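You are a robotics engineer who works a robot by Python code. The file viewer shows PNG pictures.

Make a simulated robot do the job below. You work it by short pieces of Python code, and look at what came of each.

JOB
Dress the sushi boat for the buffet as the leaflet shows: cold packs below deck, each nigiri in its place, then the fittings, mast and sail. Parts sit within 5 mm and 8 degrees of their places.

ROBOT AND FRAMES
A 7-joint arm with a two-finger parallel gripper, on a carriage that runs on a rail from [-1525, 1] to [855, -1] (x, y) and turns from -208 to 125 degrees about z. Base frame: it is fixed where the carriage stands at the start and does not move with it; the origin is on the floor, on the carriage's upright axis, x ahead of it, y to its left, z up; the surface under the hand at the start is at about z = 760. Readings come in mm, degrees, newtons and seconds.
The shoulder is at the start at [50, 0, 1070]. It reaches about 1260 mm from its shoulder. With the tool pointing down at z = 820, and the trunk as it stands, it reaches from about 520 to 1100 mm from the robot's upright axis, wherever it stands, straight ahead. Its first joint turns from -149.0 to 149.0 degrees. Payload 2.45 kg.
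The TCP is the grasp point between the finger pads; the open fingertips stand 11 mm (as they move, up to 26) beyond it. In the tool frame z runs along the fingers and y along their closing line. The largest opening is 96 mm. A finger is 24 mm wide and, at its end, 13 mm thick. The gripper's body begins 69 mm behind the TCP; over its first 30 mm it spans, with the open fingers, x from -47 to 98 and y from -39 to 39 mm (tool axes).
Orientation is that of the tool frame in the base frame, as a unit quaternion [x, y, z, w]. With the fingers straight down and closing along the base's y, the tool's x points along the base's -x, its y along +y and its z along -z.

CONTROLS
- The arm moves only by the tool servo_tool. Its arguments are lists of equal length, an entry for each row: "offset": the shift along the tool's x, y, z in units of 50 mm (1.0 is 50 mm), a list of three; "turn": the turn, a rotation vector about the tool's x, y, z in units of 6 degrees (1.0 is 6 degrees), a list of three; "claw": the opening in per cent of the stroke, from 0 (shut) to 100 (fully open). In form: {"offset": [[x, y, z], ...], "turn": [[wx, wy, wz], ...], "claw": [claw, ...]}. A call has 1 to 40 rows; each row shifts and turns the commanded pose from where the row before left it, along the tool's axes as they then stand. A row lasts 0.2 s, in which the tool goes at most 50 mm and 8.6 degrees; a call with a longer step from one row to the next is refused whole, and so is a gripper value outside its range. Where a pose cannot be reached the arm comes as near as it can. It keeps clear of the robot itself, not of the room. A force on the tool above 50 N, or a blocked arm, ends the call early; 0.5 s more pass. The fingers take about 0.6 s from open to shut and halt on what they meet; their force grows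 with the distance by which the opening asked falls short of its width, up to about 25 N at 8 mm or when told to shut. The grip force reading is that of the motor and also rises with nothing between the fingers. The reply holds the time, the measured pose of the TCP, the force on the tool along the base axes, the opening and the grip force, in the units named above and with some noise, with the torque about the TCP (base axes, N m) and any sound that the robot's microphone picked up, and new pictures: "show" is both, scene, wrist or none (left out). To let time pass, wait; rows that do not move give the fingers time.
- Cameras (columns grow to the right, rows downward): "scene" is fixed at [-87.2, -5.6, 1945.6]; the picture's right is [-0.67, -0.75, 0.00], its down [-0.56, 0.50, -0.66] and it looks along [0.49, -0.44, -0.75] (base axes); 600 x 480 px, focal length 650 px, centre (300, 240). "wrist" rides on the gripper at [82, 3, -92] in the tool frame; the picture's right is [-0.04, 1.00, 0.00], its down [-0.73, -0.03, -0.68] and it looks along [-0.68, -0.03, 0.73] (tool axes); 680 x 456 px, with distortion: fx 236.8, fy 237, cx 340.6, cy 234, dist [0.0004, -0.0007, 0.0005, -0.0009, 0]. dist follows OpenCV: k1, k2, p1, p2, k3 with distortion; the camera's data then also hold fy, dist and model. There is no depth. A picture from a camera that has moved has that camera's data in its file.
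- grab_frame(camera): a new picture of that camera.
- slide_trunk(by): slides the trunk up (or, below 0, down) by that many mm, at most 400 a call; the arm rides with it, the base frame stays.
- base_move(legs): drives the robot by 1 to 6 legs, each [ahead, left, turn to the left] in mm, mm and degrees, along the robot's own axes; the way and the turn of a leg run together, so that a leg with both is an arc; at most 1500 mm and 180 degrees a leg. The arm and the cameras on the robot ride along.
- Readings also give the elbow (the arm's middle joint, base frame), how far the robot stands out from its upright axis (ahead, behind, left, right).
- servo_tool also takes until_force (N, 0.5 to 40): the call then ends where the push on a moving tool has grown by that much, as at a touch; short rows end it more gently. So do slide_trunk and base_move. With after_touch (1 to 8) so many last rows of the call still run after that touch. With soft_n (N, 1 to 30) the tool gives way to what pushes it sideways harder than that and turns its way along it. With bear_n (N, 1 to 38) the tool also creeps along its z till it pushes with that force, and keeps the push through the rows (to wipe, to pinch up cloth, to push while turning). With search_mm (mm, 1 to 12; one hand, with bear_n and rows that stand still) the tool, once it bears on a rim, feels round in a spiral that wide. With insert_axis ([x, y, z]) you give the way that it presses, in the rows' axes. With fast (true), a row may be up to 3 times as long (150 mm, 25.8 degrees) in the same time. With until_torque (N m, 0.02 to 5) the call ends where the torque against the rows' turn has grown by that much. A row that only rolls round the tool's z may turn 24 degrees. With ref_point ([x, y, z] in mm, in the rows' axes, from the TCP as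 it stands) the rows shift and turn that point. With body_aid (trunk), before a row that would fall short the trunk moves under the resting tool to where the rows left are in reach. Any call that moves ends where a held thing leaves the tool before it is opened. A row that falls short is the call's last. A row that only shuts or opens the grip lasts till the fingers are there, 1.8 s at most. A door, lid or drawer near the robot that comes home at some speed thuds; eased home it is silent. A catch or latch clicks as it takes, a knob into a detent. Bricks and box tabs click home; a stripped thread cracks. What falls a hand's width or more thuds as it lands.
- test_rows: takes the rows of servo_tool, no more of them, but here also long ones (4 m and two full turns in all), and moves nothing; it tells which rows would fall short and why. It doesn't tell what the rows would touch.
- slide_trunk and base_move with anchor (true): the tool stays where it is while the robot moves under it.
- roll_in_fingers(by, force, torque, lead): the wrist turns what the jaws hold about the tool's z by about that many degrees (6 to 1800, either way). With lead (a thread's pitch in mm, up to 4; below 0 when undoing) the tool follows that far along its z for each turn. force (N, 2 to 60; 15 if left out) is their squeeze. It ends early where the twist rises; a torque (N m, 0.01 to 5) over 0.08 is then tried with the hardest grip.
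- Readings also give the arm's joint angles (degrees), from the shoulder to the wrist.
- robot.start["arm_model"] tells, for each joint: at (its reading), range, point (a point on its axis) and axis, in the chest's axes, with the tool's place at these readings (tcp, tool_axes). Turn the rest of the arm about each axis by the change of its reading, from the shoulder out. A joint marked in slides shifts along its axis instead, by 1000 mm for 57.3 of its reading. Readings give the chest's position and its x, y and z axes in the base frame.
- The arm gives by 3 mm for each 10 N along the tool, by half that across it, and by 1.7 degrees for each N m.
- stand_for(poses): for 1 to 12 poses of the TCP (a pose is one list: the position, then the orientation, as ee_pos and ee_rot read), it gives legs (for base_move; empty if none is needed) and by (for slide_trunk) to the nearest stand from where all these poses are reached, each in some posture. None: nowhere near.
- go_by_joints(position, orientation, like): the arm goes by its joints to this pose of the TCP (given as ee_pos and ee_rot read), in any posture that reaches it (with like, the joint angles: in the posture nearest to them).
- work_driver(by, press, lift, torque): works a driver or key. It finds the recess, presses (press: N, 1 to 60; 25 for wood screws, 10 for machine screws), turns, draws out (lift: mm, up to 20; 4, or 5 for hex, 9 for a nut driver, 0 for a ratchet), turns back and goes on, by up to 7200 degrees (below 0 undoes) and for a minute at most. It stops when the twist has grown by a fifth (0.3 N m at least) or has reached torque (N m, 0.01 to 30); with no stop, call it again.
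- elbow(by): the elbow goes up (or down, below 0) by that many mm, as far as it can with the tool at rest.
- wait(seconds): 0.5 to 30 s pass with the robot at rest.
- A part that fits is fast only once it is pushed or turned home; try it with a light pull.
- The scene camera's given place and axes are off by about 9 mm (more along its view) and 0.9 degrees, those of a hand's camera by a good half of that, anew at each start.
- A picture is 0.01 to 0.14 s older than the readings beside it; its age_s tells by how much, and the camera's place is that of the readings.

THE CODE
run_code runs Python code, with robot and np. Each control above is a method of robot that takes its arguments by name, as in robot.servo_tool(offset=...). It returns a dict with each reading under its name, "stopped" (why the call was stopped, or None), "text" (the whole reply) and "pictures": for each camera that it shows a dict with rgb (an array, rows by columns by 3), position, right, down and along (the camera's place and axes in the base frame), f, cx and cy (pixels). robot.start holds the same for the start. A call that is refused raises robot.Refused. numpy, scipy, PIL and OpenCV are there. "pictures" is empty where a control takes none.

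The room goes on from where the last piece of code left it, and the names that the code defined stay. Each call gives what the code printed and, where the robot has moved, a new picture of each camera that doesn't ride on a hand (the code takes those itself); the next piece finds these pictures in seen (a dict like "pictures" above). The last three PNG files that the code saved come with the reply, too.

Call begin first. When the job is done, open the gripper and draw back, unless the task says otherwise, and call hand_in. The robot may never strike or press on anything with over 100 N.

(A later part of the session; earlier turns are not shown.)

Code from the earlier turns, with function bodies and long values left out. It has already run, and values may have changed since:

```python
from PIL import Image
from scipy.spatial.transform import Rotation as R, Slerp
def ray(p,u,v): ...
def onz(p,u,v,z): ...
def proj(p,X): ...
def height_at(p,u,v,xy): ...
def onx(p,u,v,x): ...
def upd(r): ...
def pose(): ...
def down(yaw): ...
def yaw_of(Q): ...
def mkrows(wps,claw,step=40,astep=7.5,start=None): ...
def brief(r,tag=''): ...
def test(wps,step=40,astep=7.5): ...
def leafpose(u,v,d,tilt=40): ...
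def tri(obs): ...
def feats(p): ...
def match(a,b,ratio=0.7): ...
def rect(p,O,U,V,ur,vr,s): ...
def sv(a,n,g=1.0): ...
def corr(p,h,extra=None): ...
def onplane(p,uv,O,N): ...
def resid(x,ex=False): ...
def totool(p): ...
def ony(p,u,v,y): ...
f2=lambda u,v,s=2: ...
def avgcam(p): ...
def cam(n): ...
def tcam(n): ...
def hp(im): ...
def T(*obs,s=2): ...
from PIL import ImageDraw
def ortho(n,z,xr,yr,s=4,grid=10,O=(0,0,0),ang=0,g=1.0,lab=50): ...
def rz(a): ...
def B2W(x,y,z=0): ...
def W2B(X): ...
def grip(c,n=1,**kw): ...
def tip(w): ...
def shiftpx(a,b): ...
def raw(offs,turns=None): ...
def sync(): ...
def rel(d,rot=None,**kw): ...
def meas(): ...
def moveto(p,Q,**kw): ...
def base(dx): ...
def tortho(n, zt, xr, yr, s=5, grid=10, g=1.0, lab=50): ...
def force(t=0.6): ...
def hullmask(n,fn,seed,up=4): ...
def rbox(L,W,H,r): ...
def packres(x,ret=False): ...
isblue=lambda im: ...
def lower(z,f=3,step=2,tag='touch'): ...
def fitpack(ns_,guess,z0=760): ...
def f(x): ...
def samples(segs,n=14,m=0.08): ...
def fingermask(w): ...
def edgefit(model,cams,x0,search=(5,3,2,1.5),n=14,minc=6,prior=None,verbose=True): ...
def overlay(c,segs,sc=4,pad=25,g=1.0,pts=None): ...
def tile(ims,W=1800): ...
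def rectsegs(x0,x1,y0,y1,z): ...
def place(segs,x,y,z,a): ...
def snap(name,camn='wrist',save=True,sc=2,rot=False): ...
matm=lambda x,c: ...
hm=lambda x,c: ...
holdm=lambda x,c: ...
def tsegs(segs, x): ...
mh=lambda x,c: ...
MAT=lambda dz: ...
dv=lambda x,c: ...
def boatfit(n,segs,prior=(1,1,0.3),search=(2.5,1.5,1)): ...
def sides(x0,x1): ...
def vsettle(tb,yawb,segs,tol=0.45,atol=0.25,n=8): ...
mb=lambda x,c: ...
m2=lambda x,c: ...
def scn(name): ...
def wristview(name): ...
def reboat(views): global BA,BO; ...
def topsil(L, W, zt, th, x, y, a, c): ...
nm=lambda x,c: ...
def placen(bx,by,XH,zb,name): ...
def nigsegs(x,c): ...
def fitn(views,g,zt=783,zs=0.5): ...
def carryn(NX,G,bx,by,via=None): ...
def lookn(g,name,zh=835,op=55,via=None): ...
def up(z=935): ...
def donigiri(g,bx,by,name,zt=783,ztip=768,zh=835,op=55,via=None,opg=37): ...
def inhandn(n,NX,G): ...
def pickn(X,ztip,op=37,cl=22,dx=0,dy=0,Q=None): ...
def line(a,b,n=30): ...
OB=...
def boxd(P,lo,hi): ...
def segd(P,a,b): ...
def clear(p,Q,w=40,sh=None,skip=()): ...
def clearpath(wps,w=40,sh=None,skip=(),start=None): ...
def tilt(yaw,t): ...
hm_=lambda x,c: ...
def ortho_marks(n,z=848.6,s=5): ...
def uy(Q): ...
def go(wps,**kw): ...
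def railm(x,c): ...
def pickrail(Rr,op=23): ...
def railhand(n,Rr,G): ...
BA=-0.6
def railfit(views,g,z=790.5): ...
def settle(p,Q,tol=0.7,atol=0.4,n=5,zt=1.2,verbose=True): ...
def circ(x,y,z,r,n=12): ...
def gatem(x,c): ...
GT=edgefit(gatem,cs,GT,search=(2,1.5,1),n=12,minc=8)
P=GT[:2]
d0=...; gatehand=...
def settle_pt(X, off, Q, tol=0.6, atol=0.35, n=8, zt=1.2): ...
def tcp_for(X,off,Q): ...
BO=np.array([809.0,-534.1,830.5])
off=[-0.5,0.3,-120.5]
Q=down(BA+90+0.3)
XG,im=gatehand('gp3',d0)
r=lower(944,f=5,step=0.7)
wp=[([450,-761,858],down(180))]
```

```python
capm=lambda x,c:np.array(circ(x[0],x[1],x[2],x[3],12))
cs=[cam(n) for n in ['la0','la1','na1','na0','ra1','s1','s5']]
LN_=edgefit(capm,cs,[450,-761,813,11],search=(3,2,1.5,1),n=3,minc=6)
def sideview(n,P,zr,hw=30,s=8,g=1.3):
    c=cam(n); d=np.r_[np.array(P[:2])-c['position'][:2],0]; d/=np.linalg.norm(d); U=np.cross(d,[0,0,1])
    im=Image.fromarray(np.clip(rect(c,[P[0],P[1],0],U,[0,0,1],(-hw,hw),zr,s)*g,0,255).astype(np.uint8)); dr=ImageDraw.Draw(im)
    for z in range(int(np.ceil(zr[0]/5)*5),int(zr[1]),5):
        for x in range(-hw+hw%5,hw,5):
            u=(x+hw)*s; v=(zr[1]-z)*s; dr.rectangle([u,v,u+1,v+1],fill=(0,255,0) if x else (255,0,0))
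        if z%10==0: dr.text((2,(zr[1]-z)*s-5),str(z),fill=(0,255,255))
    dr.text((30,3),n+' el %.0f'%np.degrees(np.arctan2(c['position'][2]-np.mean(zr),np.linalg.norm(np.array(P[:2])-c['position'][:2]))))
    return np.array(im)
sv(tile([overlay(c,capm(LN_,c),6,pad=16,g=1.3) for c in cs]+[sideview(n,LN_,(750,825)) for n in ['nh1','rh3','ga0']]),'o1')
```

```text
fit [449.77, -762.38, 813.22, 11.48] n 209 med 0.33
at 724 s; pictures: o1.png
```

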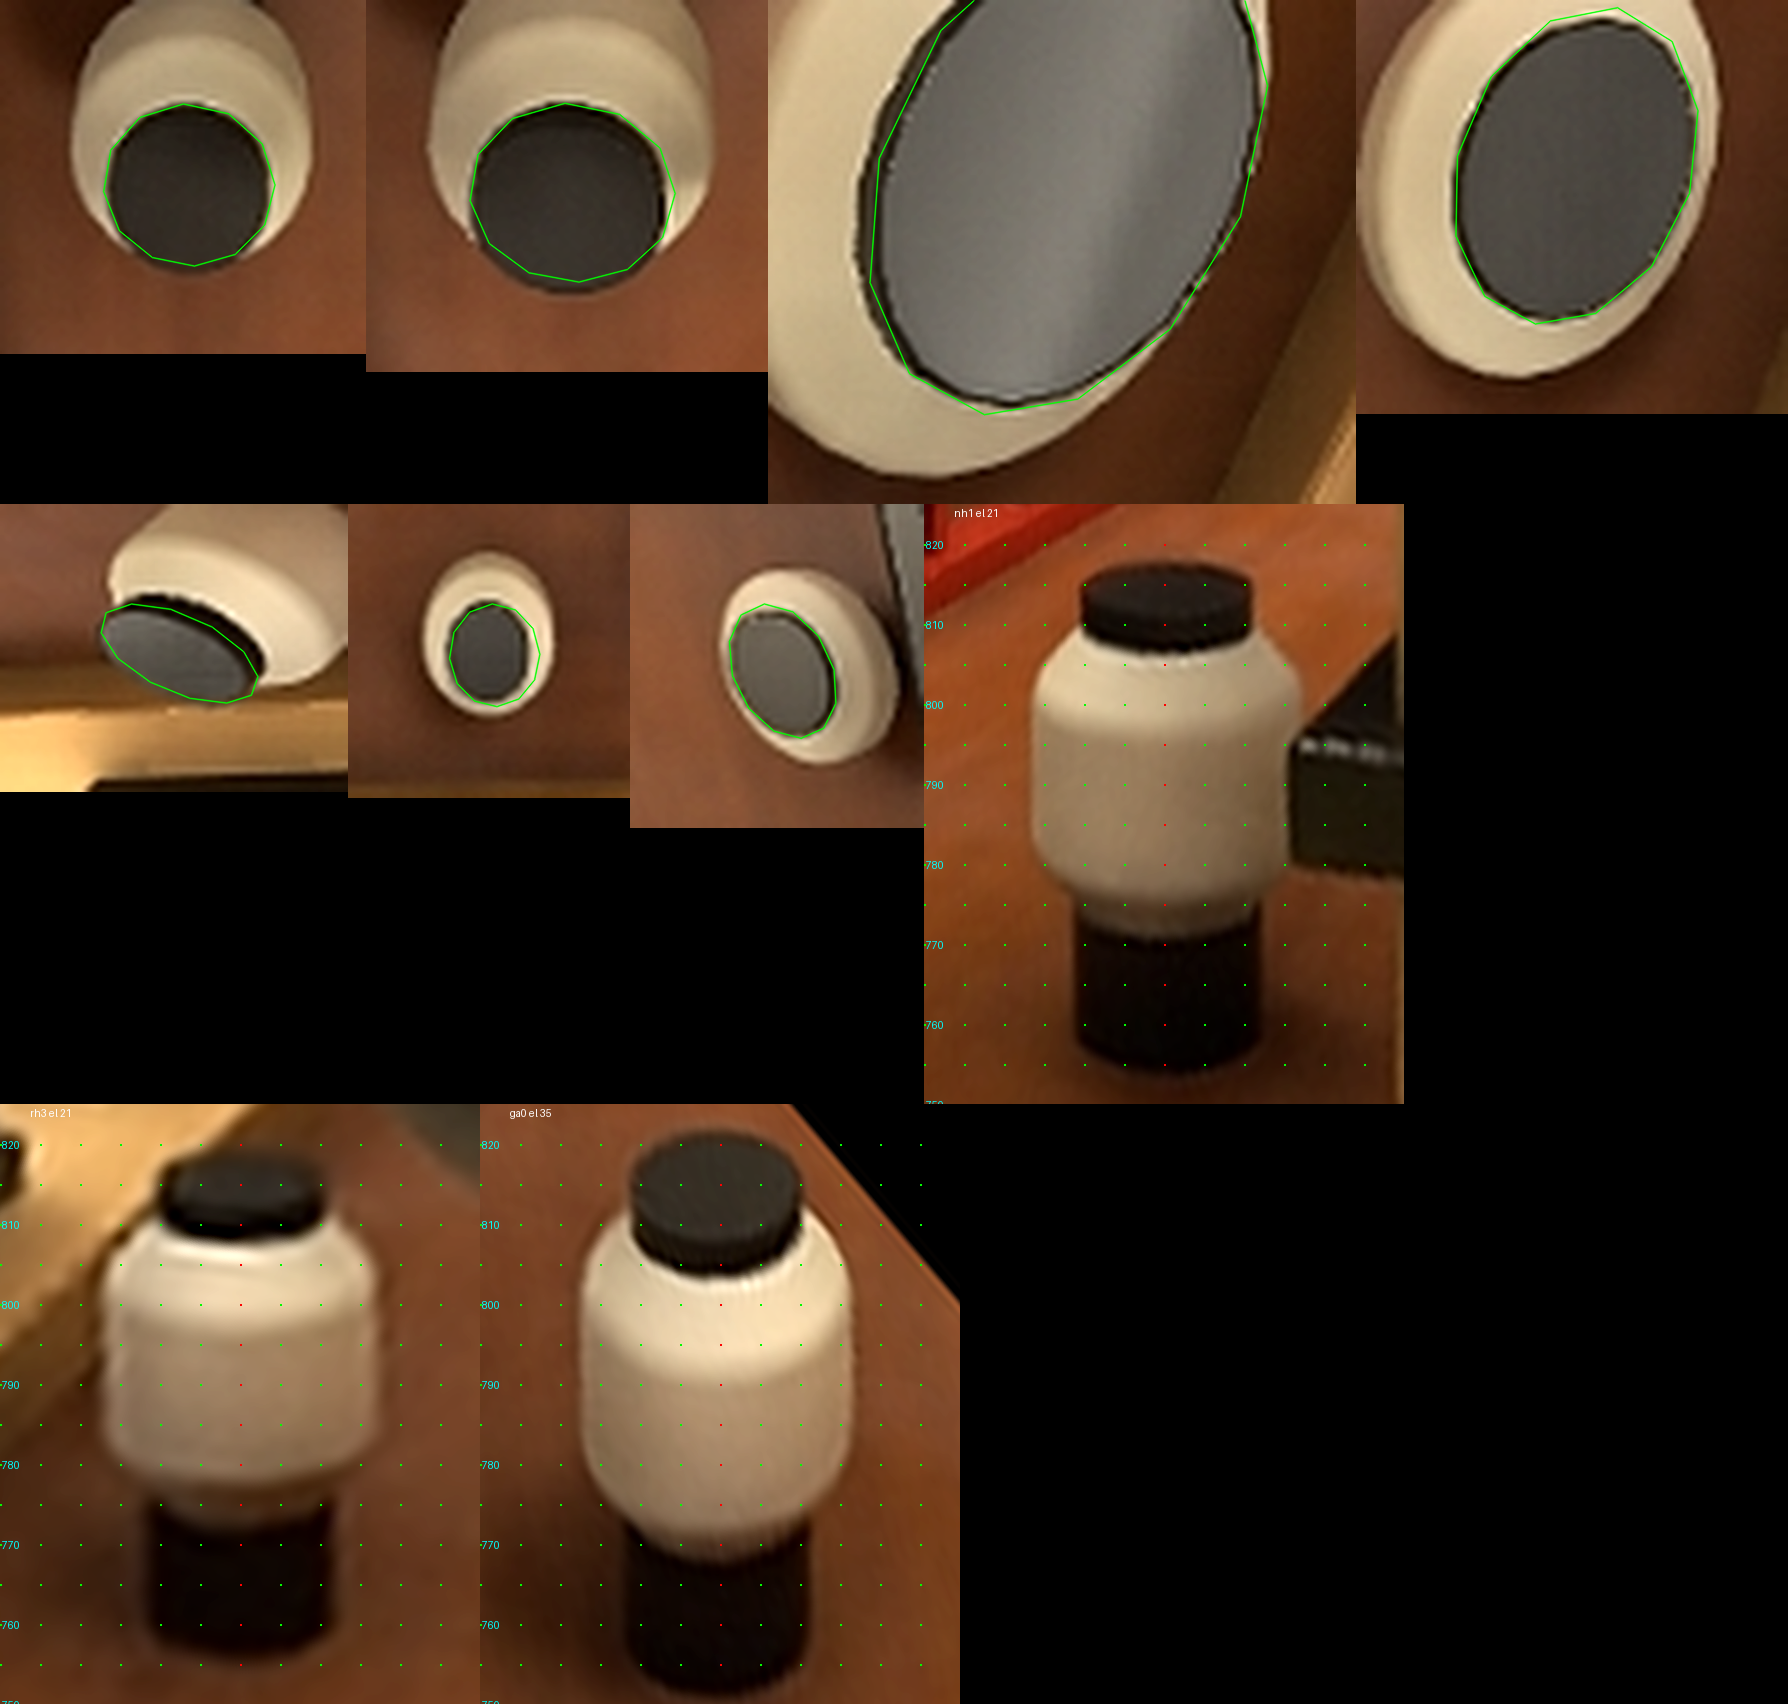

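```python
def arc(c0,r,z,a0,a1,n=6):
    a=np.radians(np.linspace(a0,a1,n+1)); rr=r/np.cos((a[1]-a[0])/2)**0.67; P=np.c_[c0[0]+rr*np.cos(a),c0[1]+rr*np.sin(a),np.full(n+1,z)]; return [[P[i],P[i+1]] for i in range(n)]
def lansegs(campos,full=True):
    a=np.degrees(np.arctan2(campos[1],campos[0])); o=(0,0)
    return arc(o,10.8,54.4,a+100,a+260,8)+arc(o,10.8,50.3,a-80,a+80,8)+(arc(o,11.5,0.3,a-35,a+35,4) if full else [])
def lanfit(views,g):
    m=lambda x,c:place(lansegs(c['position']-[x[0],x[1],0],False),x[0],x[1],760,0); cs=[cam(n) for n in views]
    X=edgefit(m,cs,g,search=(3,2,1.5,1),n=3,minc=6)
    return X,[overlay(c,place(lansegs(c['position']-[X[0],X[1],0]),X[0],X[1],760,0),6,pad=12,g=1.3) for c in cs]
def lanhand(n,d0):
    c=tcam(n); c['w']=200; sg=lansegs([85.6,-9.4])
    m=lambda x,c:tsegs(sg,[x[0],x[1],0,x[2],x[3],x[4]])
    X=edgefit(m,[c],[d0[0],0,d0[2],0,0],search=(2.5,1.5,1),n=3,minc=5,prior=[3,3,0.2,1.5,1.5]); print('   expected',d0)
    return X,overlay(c,m(X,c),6,pad=15,g=1.4)
def picklan(P,yaw):
    Q=down(yaw)
    go([([*P,845],Q)],claw=48,step=8,quiet=True,until_force=3); settle([*P,845],Q,n=4,tol=0.7)
    r=go([([*P,808.5],Q)],step=4,until_force=2.5,quiet=True)
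    if r['stopped']: return None
    settle([*P,808.5],Q,n=4,tol=0.8,zt=1.5,atol=0.3)
    r=grip(29,2); brief(r,'grip'); G=meas(); snap('_post',save=False)
    rel([0,0,15],step=5,quiet=True); return G
P,ims=lanfit(['la0','la1'],[449.7,-762.5])
print(clearpath([([*P,808],None)],46,skip=['lanN']))
G=picklan(P,180)
if G is not None:
    d0=G[1].inv().apply(np.r_[P,760]-G[0])*[1,-1,-1]
    X,im=lanhand('_post',d0); ims.append(im)
    go([([P[0],P[1]+25,860],None),([P[0]+30,P[1]+50,980],None)],step=15,quiet=True); snap('lh0',save=False); OB.pop('lanN')
    XL,im=lanhand('lh0',d0); ims.append(im)
sv(tile(ims),'o1')
```

```text
fit [450.76, -762.72] n 96 med 0.32
{'sail': ('fing', 17), 'post': ('fing', 21)}
settled 0 [ 450.9 -762.2  845.3] err [-0.2 -0.5 -0.3] [0.06, 0.09, 0.23]
settled 0 [ 450.7 -762.8  807.8] err [0.1 0.1 0.7] [0.19, 0.11, 0.18]
grip t 728.2 pos [ 450.7 -763.7  807.1] yaw 179.8 z [   0.2   -0.2 -100. ] F [0.4, 0.1, 1.5] w 33.6 gf 14.2 J [94.7, 77.1, 9.3, 9.3, 0.1, -76.9, -95.4] stop None []
fit [2.37, -0.0, -46.38, -0.61, -0.16] n 59 med 0.21
   expected [  0.   -0.3 -47.8]
fit [2.19, -0.02, -46.56, -0.59, -0.13] n 60 med 0.21
   expected [  0.   -0.3 -47.8]
at 732 s; pictures: scene, o1.png
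```

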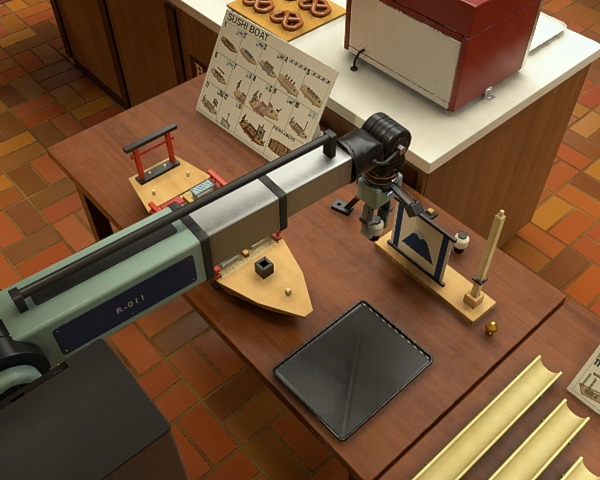

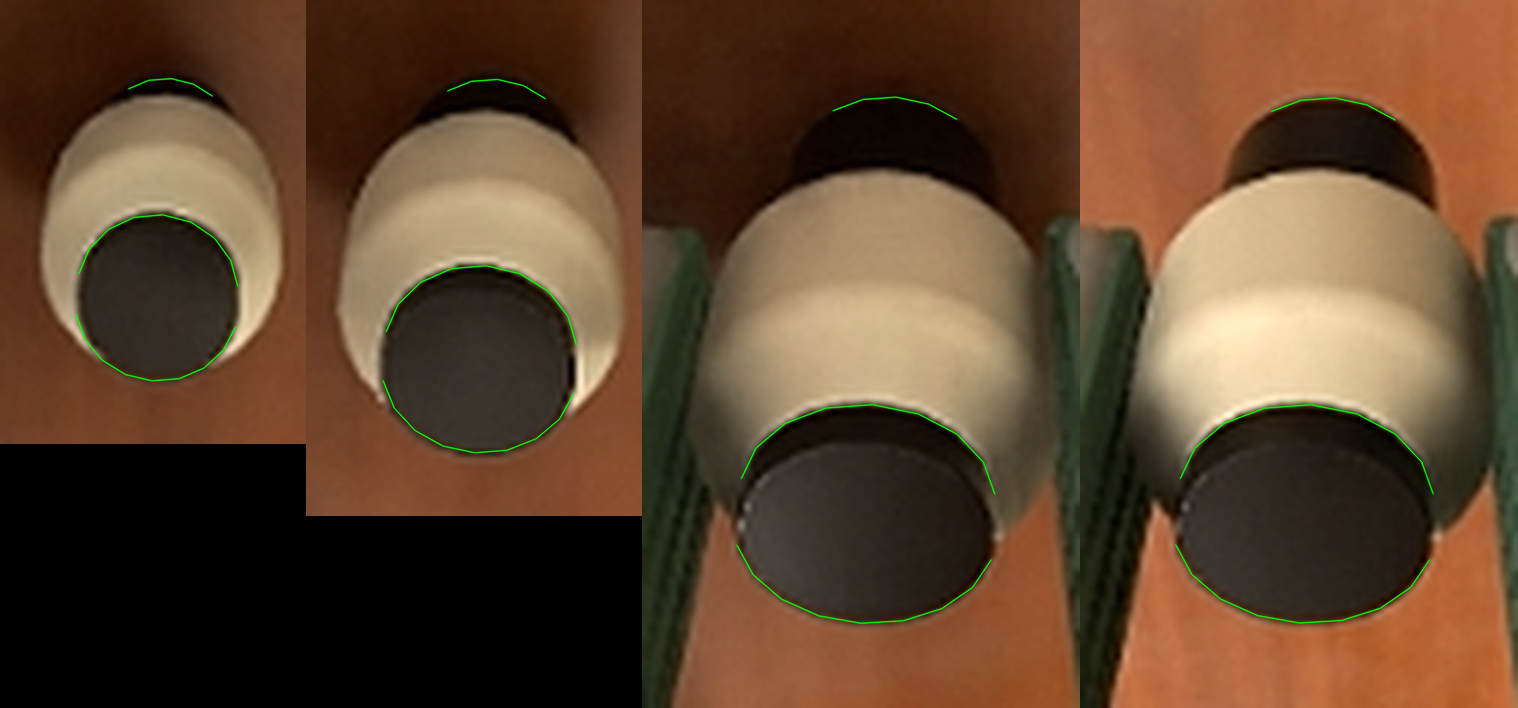

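```python
def lansegs(campos,full=True,k=(10.8,54.4,50.3,11.5)):
    a=np.degrees(np.arctan2(campos[1],campos[0])); o=(0,0)
    return arc(o,k[0],k[1],a+100,a+260,8)+arc(o,k[0],k[2],a-80,a+80,8)+arc(o,k[3],0.3,a-35,a+35,4)
cs=[cam(n) for n in ['la0','la1','_post','na0','ra1','ga0','nh1','ne0']]
for c in cs: c['w']=c.get('w',96)
m=lambda x,c:place(lansegs(c['position']-[x[0],x[1],0],k=x[2:]),x[0],x[1],760,0)
X=edgefit(m,cs,[450.2,-762.6,10.9,54.4,50.3,11.5],search=(2,1.5,1),n=3,minc=6); LK=X[2:]
print('offset by table',G[1].inv().apply(np.r_[X[:2],760]-G[0])*[1,-1,-1])
def lanhand(n,d0):
    c=tcam(n); c['w']=200; sg=lansegs([85.6,-9.4],k=LK)
    m=lambda x,c:tsegs(sg,[x[0],x[1],0,d0[2],x[2],x[3]])
    X=edgefit(m,[c],[d0[0]+1,0,0,0],search=(2.5,1.5,1),n=3,minc=5,prior=[3,3,1.5,1.5]); print('   expected',d0)
    return X,overlay(c,m(X,c),6,pad=15,g=1.4)
XL,im=lanhand('lh0',d0)
Q=down(BA+90)
wp=[([800,-640,1000],down(120)),(B2W(180,-50,170),Q),(B2W(180,-50,85),Q)]; print(clearpath(wp+[(B2W(180,-50,48),Q)],42))
go(wp,step=25,quiet=True); snap('lh1'); XL,im=lanhand('lh1',d0)
```

```text
fit [450.18, -762.57, 10.72, 54.93, 50.04, 11.82] n 423 med 0.38
offset by table [  0.6  -0.5 -47.8]
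fit [1.26, 0.07, -0.62, -0.22] n 60 med 0.13
   expected [  0.   -0.3 -47.8]
{'sail': ('fing', 79), 'gate': ('fing', 9)}
fit [1.21, 0.21, -0.51, -0.24] n 60 med 0.23
   expected [  0.   -0.3 -47.8]
at 738 s; pictures: scene, lh1.png
```

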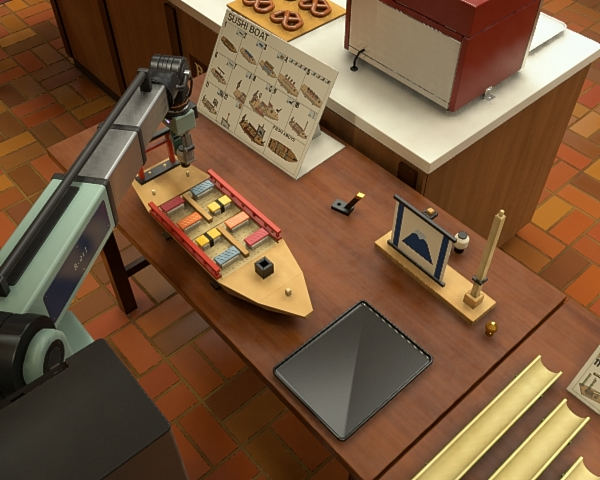

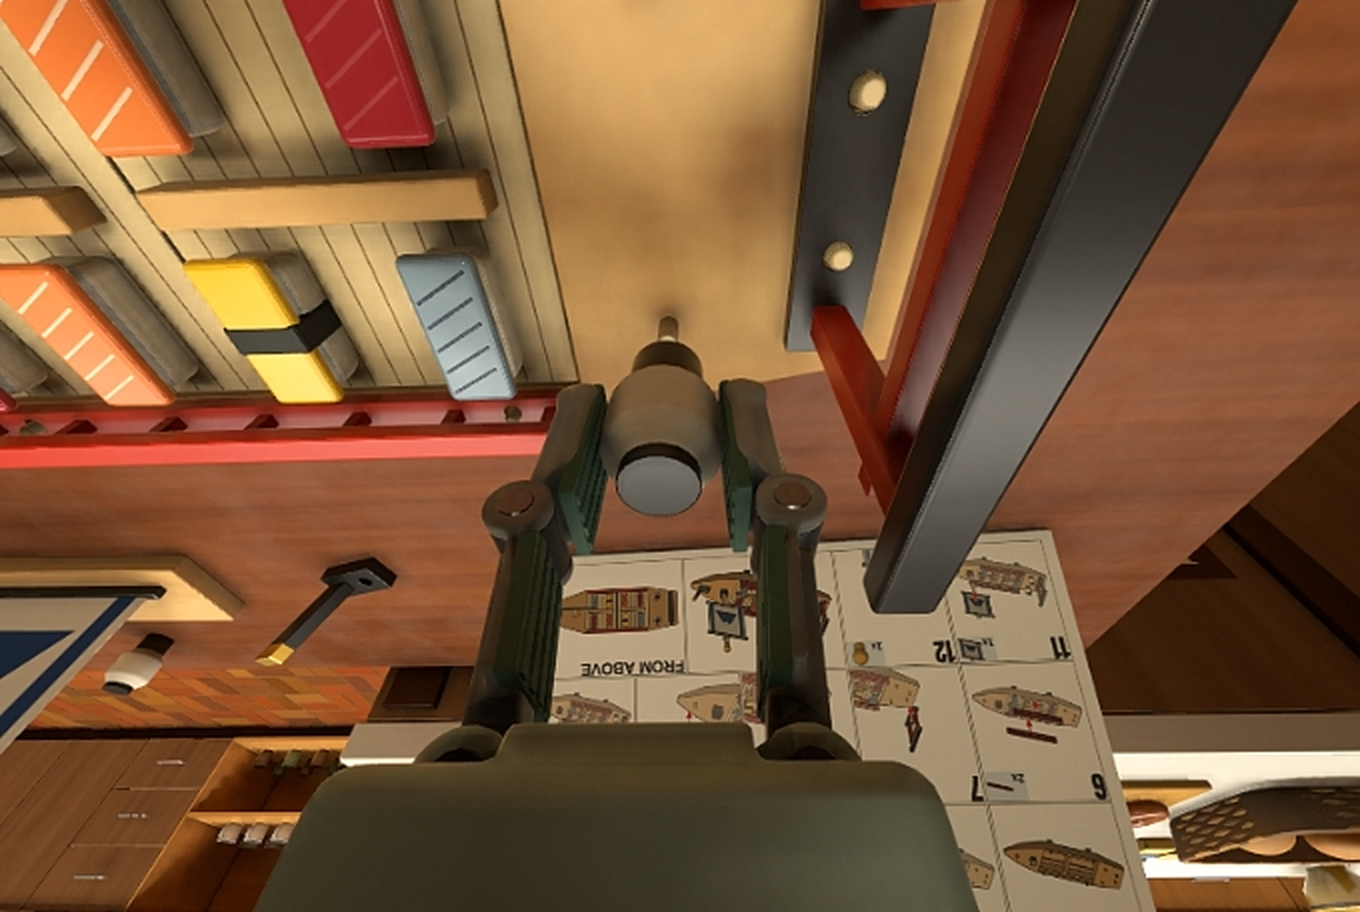

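```python
def insert(X,off,Q,hpeg,tol=0.6,f=2.5):
    X=np.array(X,float)
    r=go([(tcp_for(X+[0,0,hpeg+14],off,Q),Q)],step=6,quiet=True,until_force=3)
    if r['stopped']: return False
    settle_pt(X+[0,0,hpeg+13],off,Q,n=2,tol=1)
    r=go([(tcp_for(X+[0,0,hpeg+4],off,Q),Q)],step=3,quiet=True,until_force=2.5)
    if r['stopped']: return False
    settle_pt(X+[0,0,hpeg+3],off,Q,tol=tol,atol=0.45)
    zs=tcp_for(X,off,Q)[2]; r=lower(zs-3,f=f,step=1); pm,Qm=meas(); print('seat at',round(zs,1),'point err',pm+Qm.apply(np.array(off)*[1,-1,-1])-X)
    return abs(pm[2]-zs)<2
offL=[1.0,0.1,d0[2]]
ok=insert(B2W(180,-50,0),offL,Q,12); print(ok); snap('lh2')
```

```text
settled pt 2 err [-0.3 -1.2  0.9] [0.01, 0.01, 0.19]
settled pt 3 err [ 0.2 -0.4 -0.3] [0.07, -0.01, 0.18]
touch t 746.1 pos [ 987.3 -586.8  878.3] yaw 89.2 z [   0.    0. -100.] F [2.0, 1.3, -0.4] w 33.6 gf 14.9 J [50.9, 82.0, 8.4, 8.4, 0.1, -82.0, 39.1] stop stopped in row 17: the force on the tool changed by as much as was asked; the commanded pose now lies on the row's line, as far along as the tool got []
  lower -> [ 987.1 -587.   879.1] F [ 1.   1.  -0.6] stopped
seat at 878.3 point err [-1.5  0.   0.9]
True
at 747 s; pictures: scene, lh2.png
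```

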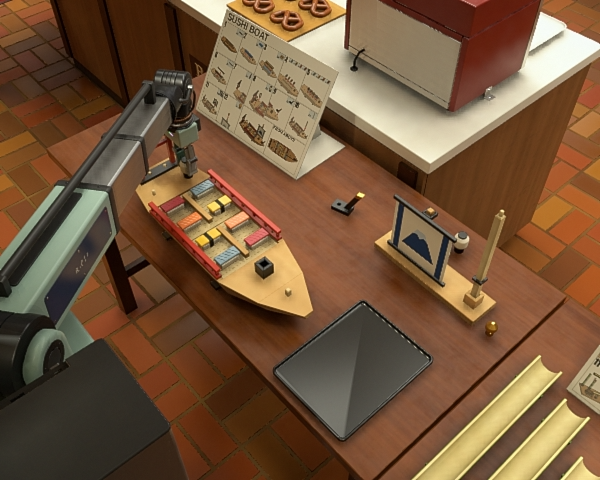

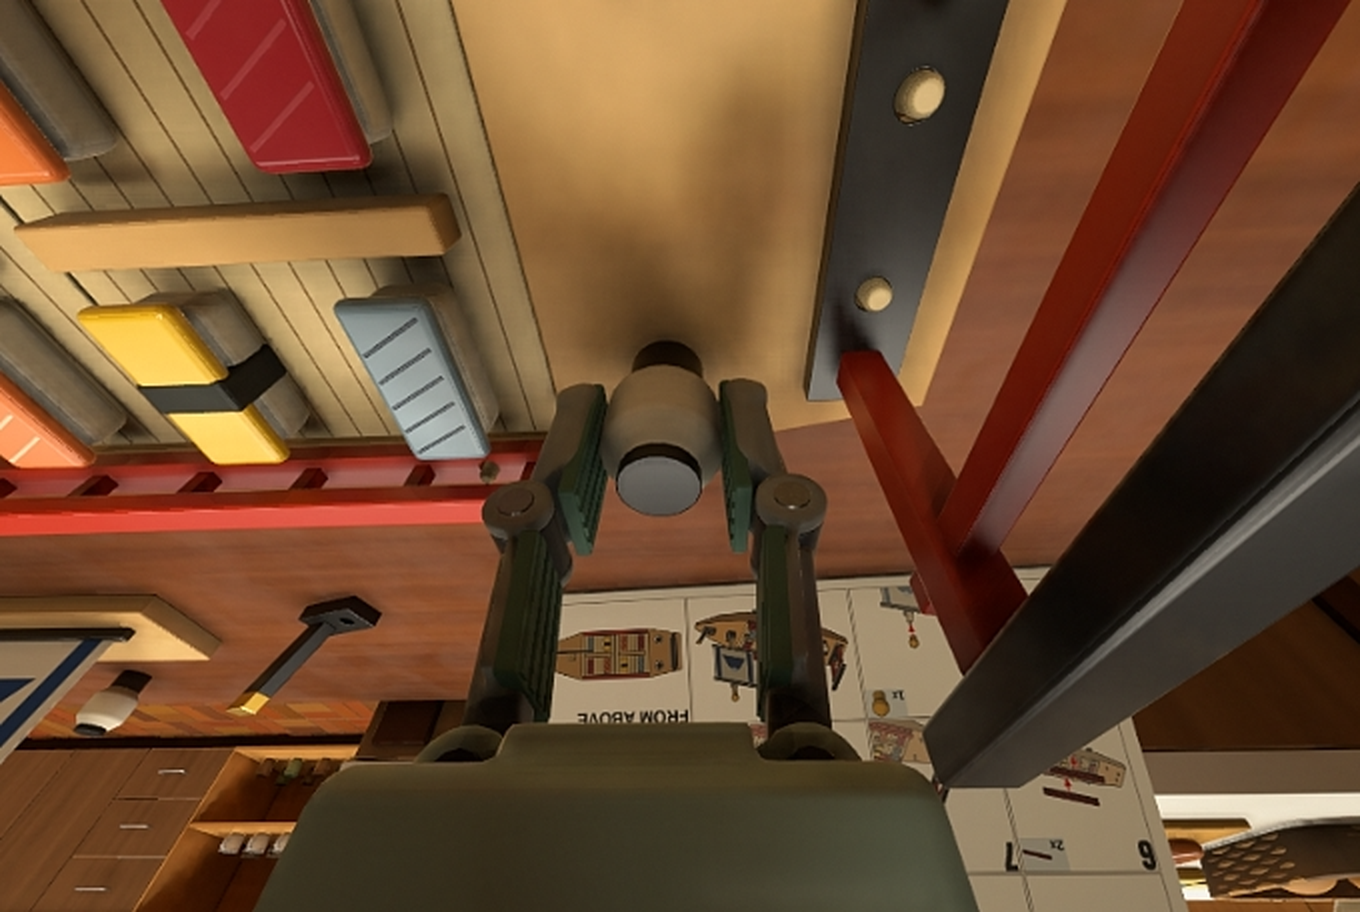

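```python
rel([0.8,0.7,0],quiet=True); lower(872,f=4,step=0.7)
grip(44,2); rel([0,0,50],step=6,until_force=3,quiet=True); rel([-6,0,0],quiet=True); up(1010); snap('lv0',save=False)
wp=[([700,-700,1020],down(150)),([560,-850,1020],down(180)),([470,-953,1020],down(180)),([412,-953,980],down(180)),([412,-953,900],down(180))]; print(clearpath(wp+[([412,-953,808],None)],56,skip=['lanF']))
print(test(wp))
w=B2W(180,-50); m=lambda x,c:place(lansegs(c['position']-[x[0],x[1],0],k=LK),x[0],x[1],830.5,0)
X=edgefit(m,[cam('lv0')],w[:2],search=(2,1.5,1),n=3); print(W2B([*X,830.5])); sv(overlay(cam('lv0'),m(X,cam('lv0')),6,pad=30),'o1')
```

```text
touch t 748.8 pos [ 988.9 -585.9  878.9] yaw 89.2 z [   0.    0. -100.] F [-0.2, 0.1, -0.5] w 33.6 gf 14.9 J [50.7, 81.9, 8.4, 8.4, 0.0, -81.9, 39.2] stop stopped in row 5: the force on the tool changed by as much as was asked; the commanded pose now lies on the row's line, as far along as the tool got []
  lower -> [ 989.3 -586.3  878.9] F [ 0.1 -0.   0.1] stopped
{'mast': ('arm', 65), 'sail': ('arm', 45), 'post': ('arm', 27), 'gate': ('fing', 43)}
every row is in reach
fit [988.34, -585.87] n 60 med 0.17
[179.9 -49.9   0. ]
at 755 s; pictures: scene, o1.png
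```

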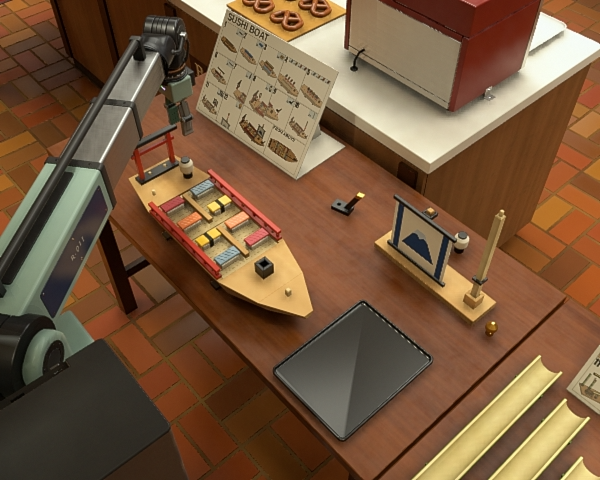

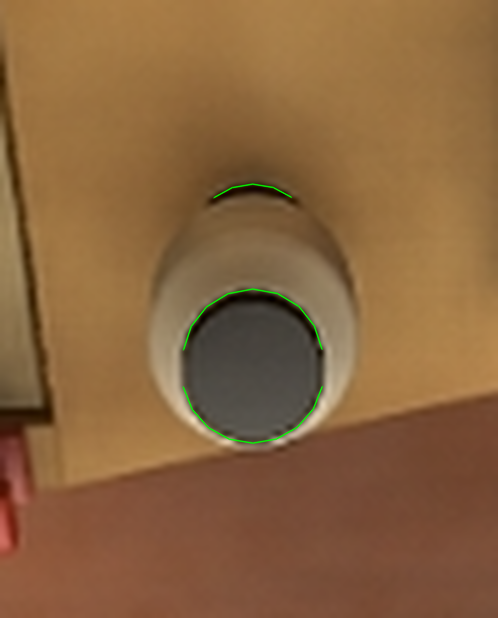

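```python
go(wp,claw=58,quiet=True,step=25); snap('lb0',save=False)
go([([412,-953,858],down(180))],quiet=True,step=8,until_force=3); snap('lb1',save=False)
def lanfit(views,g):
    m=lambda x,c:place(lansegs(c['position']-[x[0],x[1],0],k=LK),x[0],x[1],760,0); cs=[cam(n) for n in views]
    X=edgefit(m,cs,g,search=(3,2,1.5,1),n=3,minc=6)
    return X,[overlay(c,m(X,c),6,pad=12,g=1.3) for c in cs]
P,ims=lanfit(['lb0','lb1'],[412,-953.5])
if np.hypot(*(P-[412,-953.5]))<4:
    G=picklan(P,180)
    if G is not None:
        d0=G[1].inv().apply(np.r_[P,760]-G[0])*[1,-1,-1]; OB.pop('lanF')
        go([([P[0],P[1],900],None),([P[0]+20,P[1],1030],None)],step=15,quiet=True); snap('lh3',save=False)
        XL,im=lanhand('lh3',d0); ims.append(im)
sv(tile(ims),'o1')
```

```text
fit [413.55, -953.32] n 120 med 0.34
settled 1 [ 413.7 -953.4  844.5] err [-0.1  0.1  0.5] [-0.16, -0.17, 0.26]
settled 3 [ 412.9 -953.2  807.8] err [ 0.6 -0.2  0.7] [-0.13, -0.04, 0.15]
grip t 770.7 pos [ 412.7 -953.6  808.4] yaw -179.5 z [   0.2   -0.2 -100. ] F [-0.4, -0.3, 0.6] w 33.8 gf 14.2 J [95.9, 79.6, 14.7, 14.7, 0.1, -79.5, -97.2] stop None []
fit [-0.87, 0.43, 0.33, -0.21] n 60 med 0.23
   expected [ -1.   -0.3 -47.9]
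at 775 s; pictures: scene, o1.png
```

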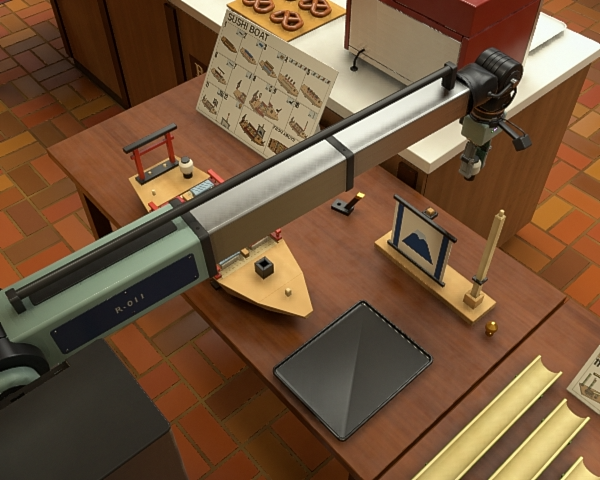

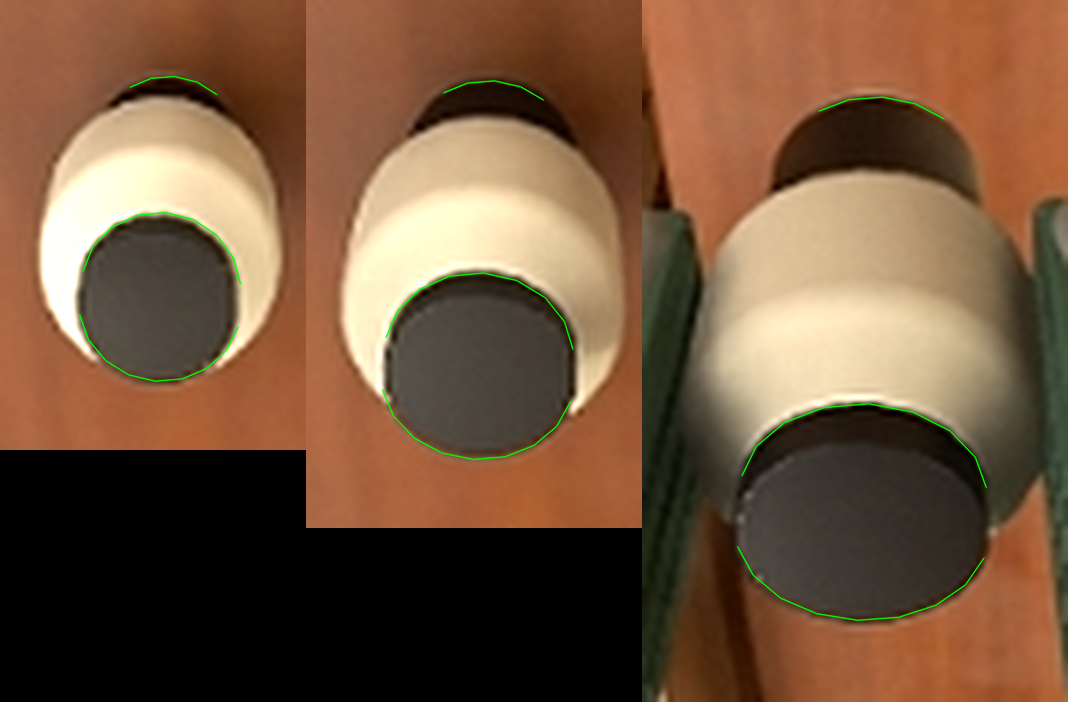

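```python
Q=down(BA+90)
wp=[([480,-950,1030],down(180)),([570,-840,1030],down(180)),([720,-650,1020],down(135)),(B2W(176,50,180),Q),(B2W(179,50,85),Q)]; print(clearpath(wp+[(B2W(180,50,48),Q)],42))
go(wp,step=25,quiet=True); snap('lh4',save=False); XL,im=lanhand('lh4',d0)
offL=[XL[0]-0.1,XL[1]*0.7,d0[2]]
ok=insert(B2W(180.3,50,0),offL,Q,12); print(ok); snap('lh5')
```

```text
{'sail': ('fing', 65), 'post': ('fing', 71), 'gate': ('fing', 9)}
fit [-0.89, 0.59, 0.35, -0.24] n 60 med 0.25
   expected [ -1.   -0.3 -47.9]
settled pt 0 err [ 0.7 -0.6 -1. ] [-0.31, -0.04, -0.13]
settled pt 2 err [ 0.1 -0.5 -0.4] [0.39, 0.0, -0.12]
touch t 790.2 pos [ 990.9 -484.1  876.5] yaw 89.5 z [   0.1   -0.7 -100. ] F [0.3, 0.7, 0.9] w 33.8 gf 14.2 J [45.2, 81.0, 6.3, 6.3, -0.3, -80.7, 44.5] stop stopped in row 18: the force on the tool changed by as much as was asked; the commanded pose now lies on the row's line, as far along as the tool got []
  lower -> [ 990.8 -484.8  877.3] F [-0.2  0.5  0.2] stopped
seat at 878.4 point err [ 0.6 -0.1 -1.2]
True
at 791 s; pictures: scene, lh5.png
```

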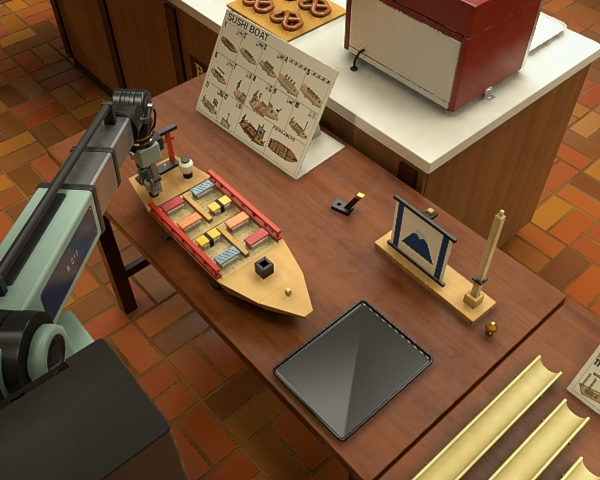

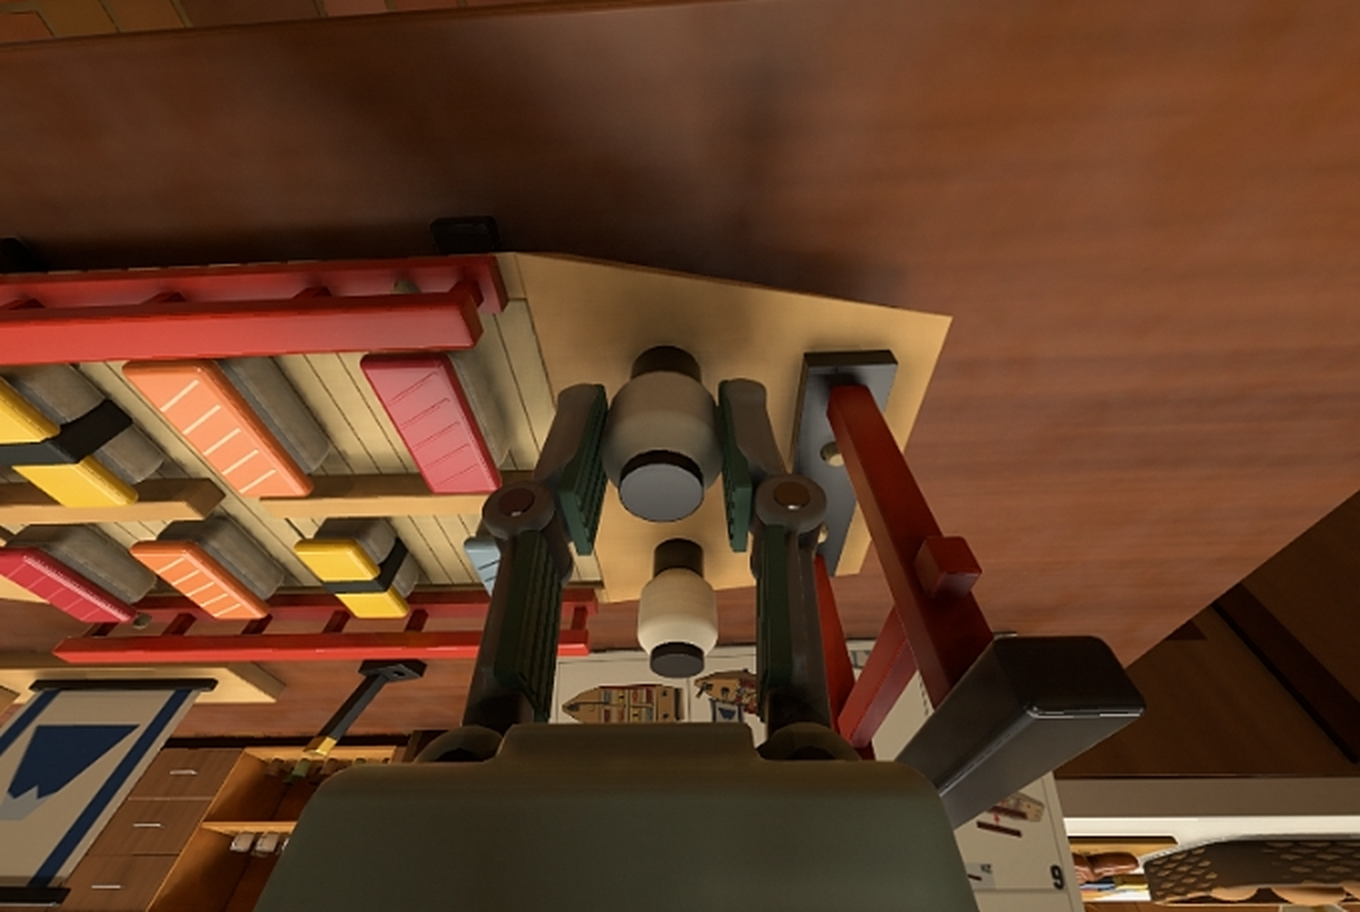

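```python
lower(871,f=4,step=0.7)
grip(44,2); rel([0,0,50],step=6,until_force=3,quiet=True); rel([-6,0,0],quiet=True); up(1010); grip(70)
go([(B2W(-225,-70,110),down(BA+90))],quiet=True); snap('bw0',save=False)
go([(B2W(-255,0,90),down(BA))],quiet=True); snap('bw1',save=False)
go([(B2W(-200,0,90),down(BA+90))],quiet=True); snap('bw2',save=False)
go([(B2W(-195,0,90),down(BA+180))],quiet=True); snap('bw3',save=False)
sv(tile([ortho(n,830.5,(-300,-160),(-40,40),s=6,O=BO,ang=BA,g=1.2) for n in ['bw0','bw1','bw2','bw3']]),'o1')
go([([680,-700,950],down(100)),([690,-840,940],down(20))],quiet=True); snap('pr0')
go([([690,-840,905],down(110))],quiet=True); snap('pr1')
```

```text
touch t 792.0 pos [ 990.9 -484.1  876.5] yaw 89.5 z [   0.1   -0.7 -100. ] F [0.2, -0.5, 0.2] w 33.8 gf 14.6 J [45.2, 81.0, 6.3, 6.3, -0.3, -80.7, 44.5] stop stopped in row 4: the force on the tool changed by as much as was asked; the commanded pose now lies on the row's line, as far along as the tool got []
  lower -> [ 990.8 -484.8  877.3] F [ 0.4 -0.1  0.3] stopped
at 818 s; pictures: scene, o1.png, pr0.png, pr1.png
```

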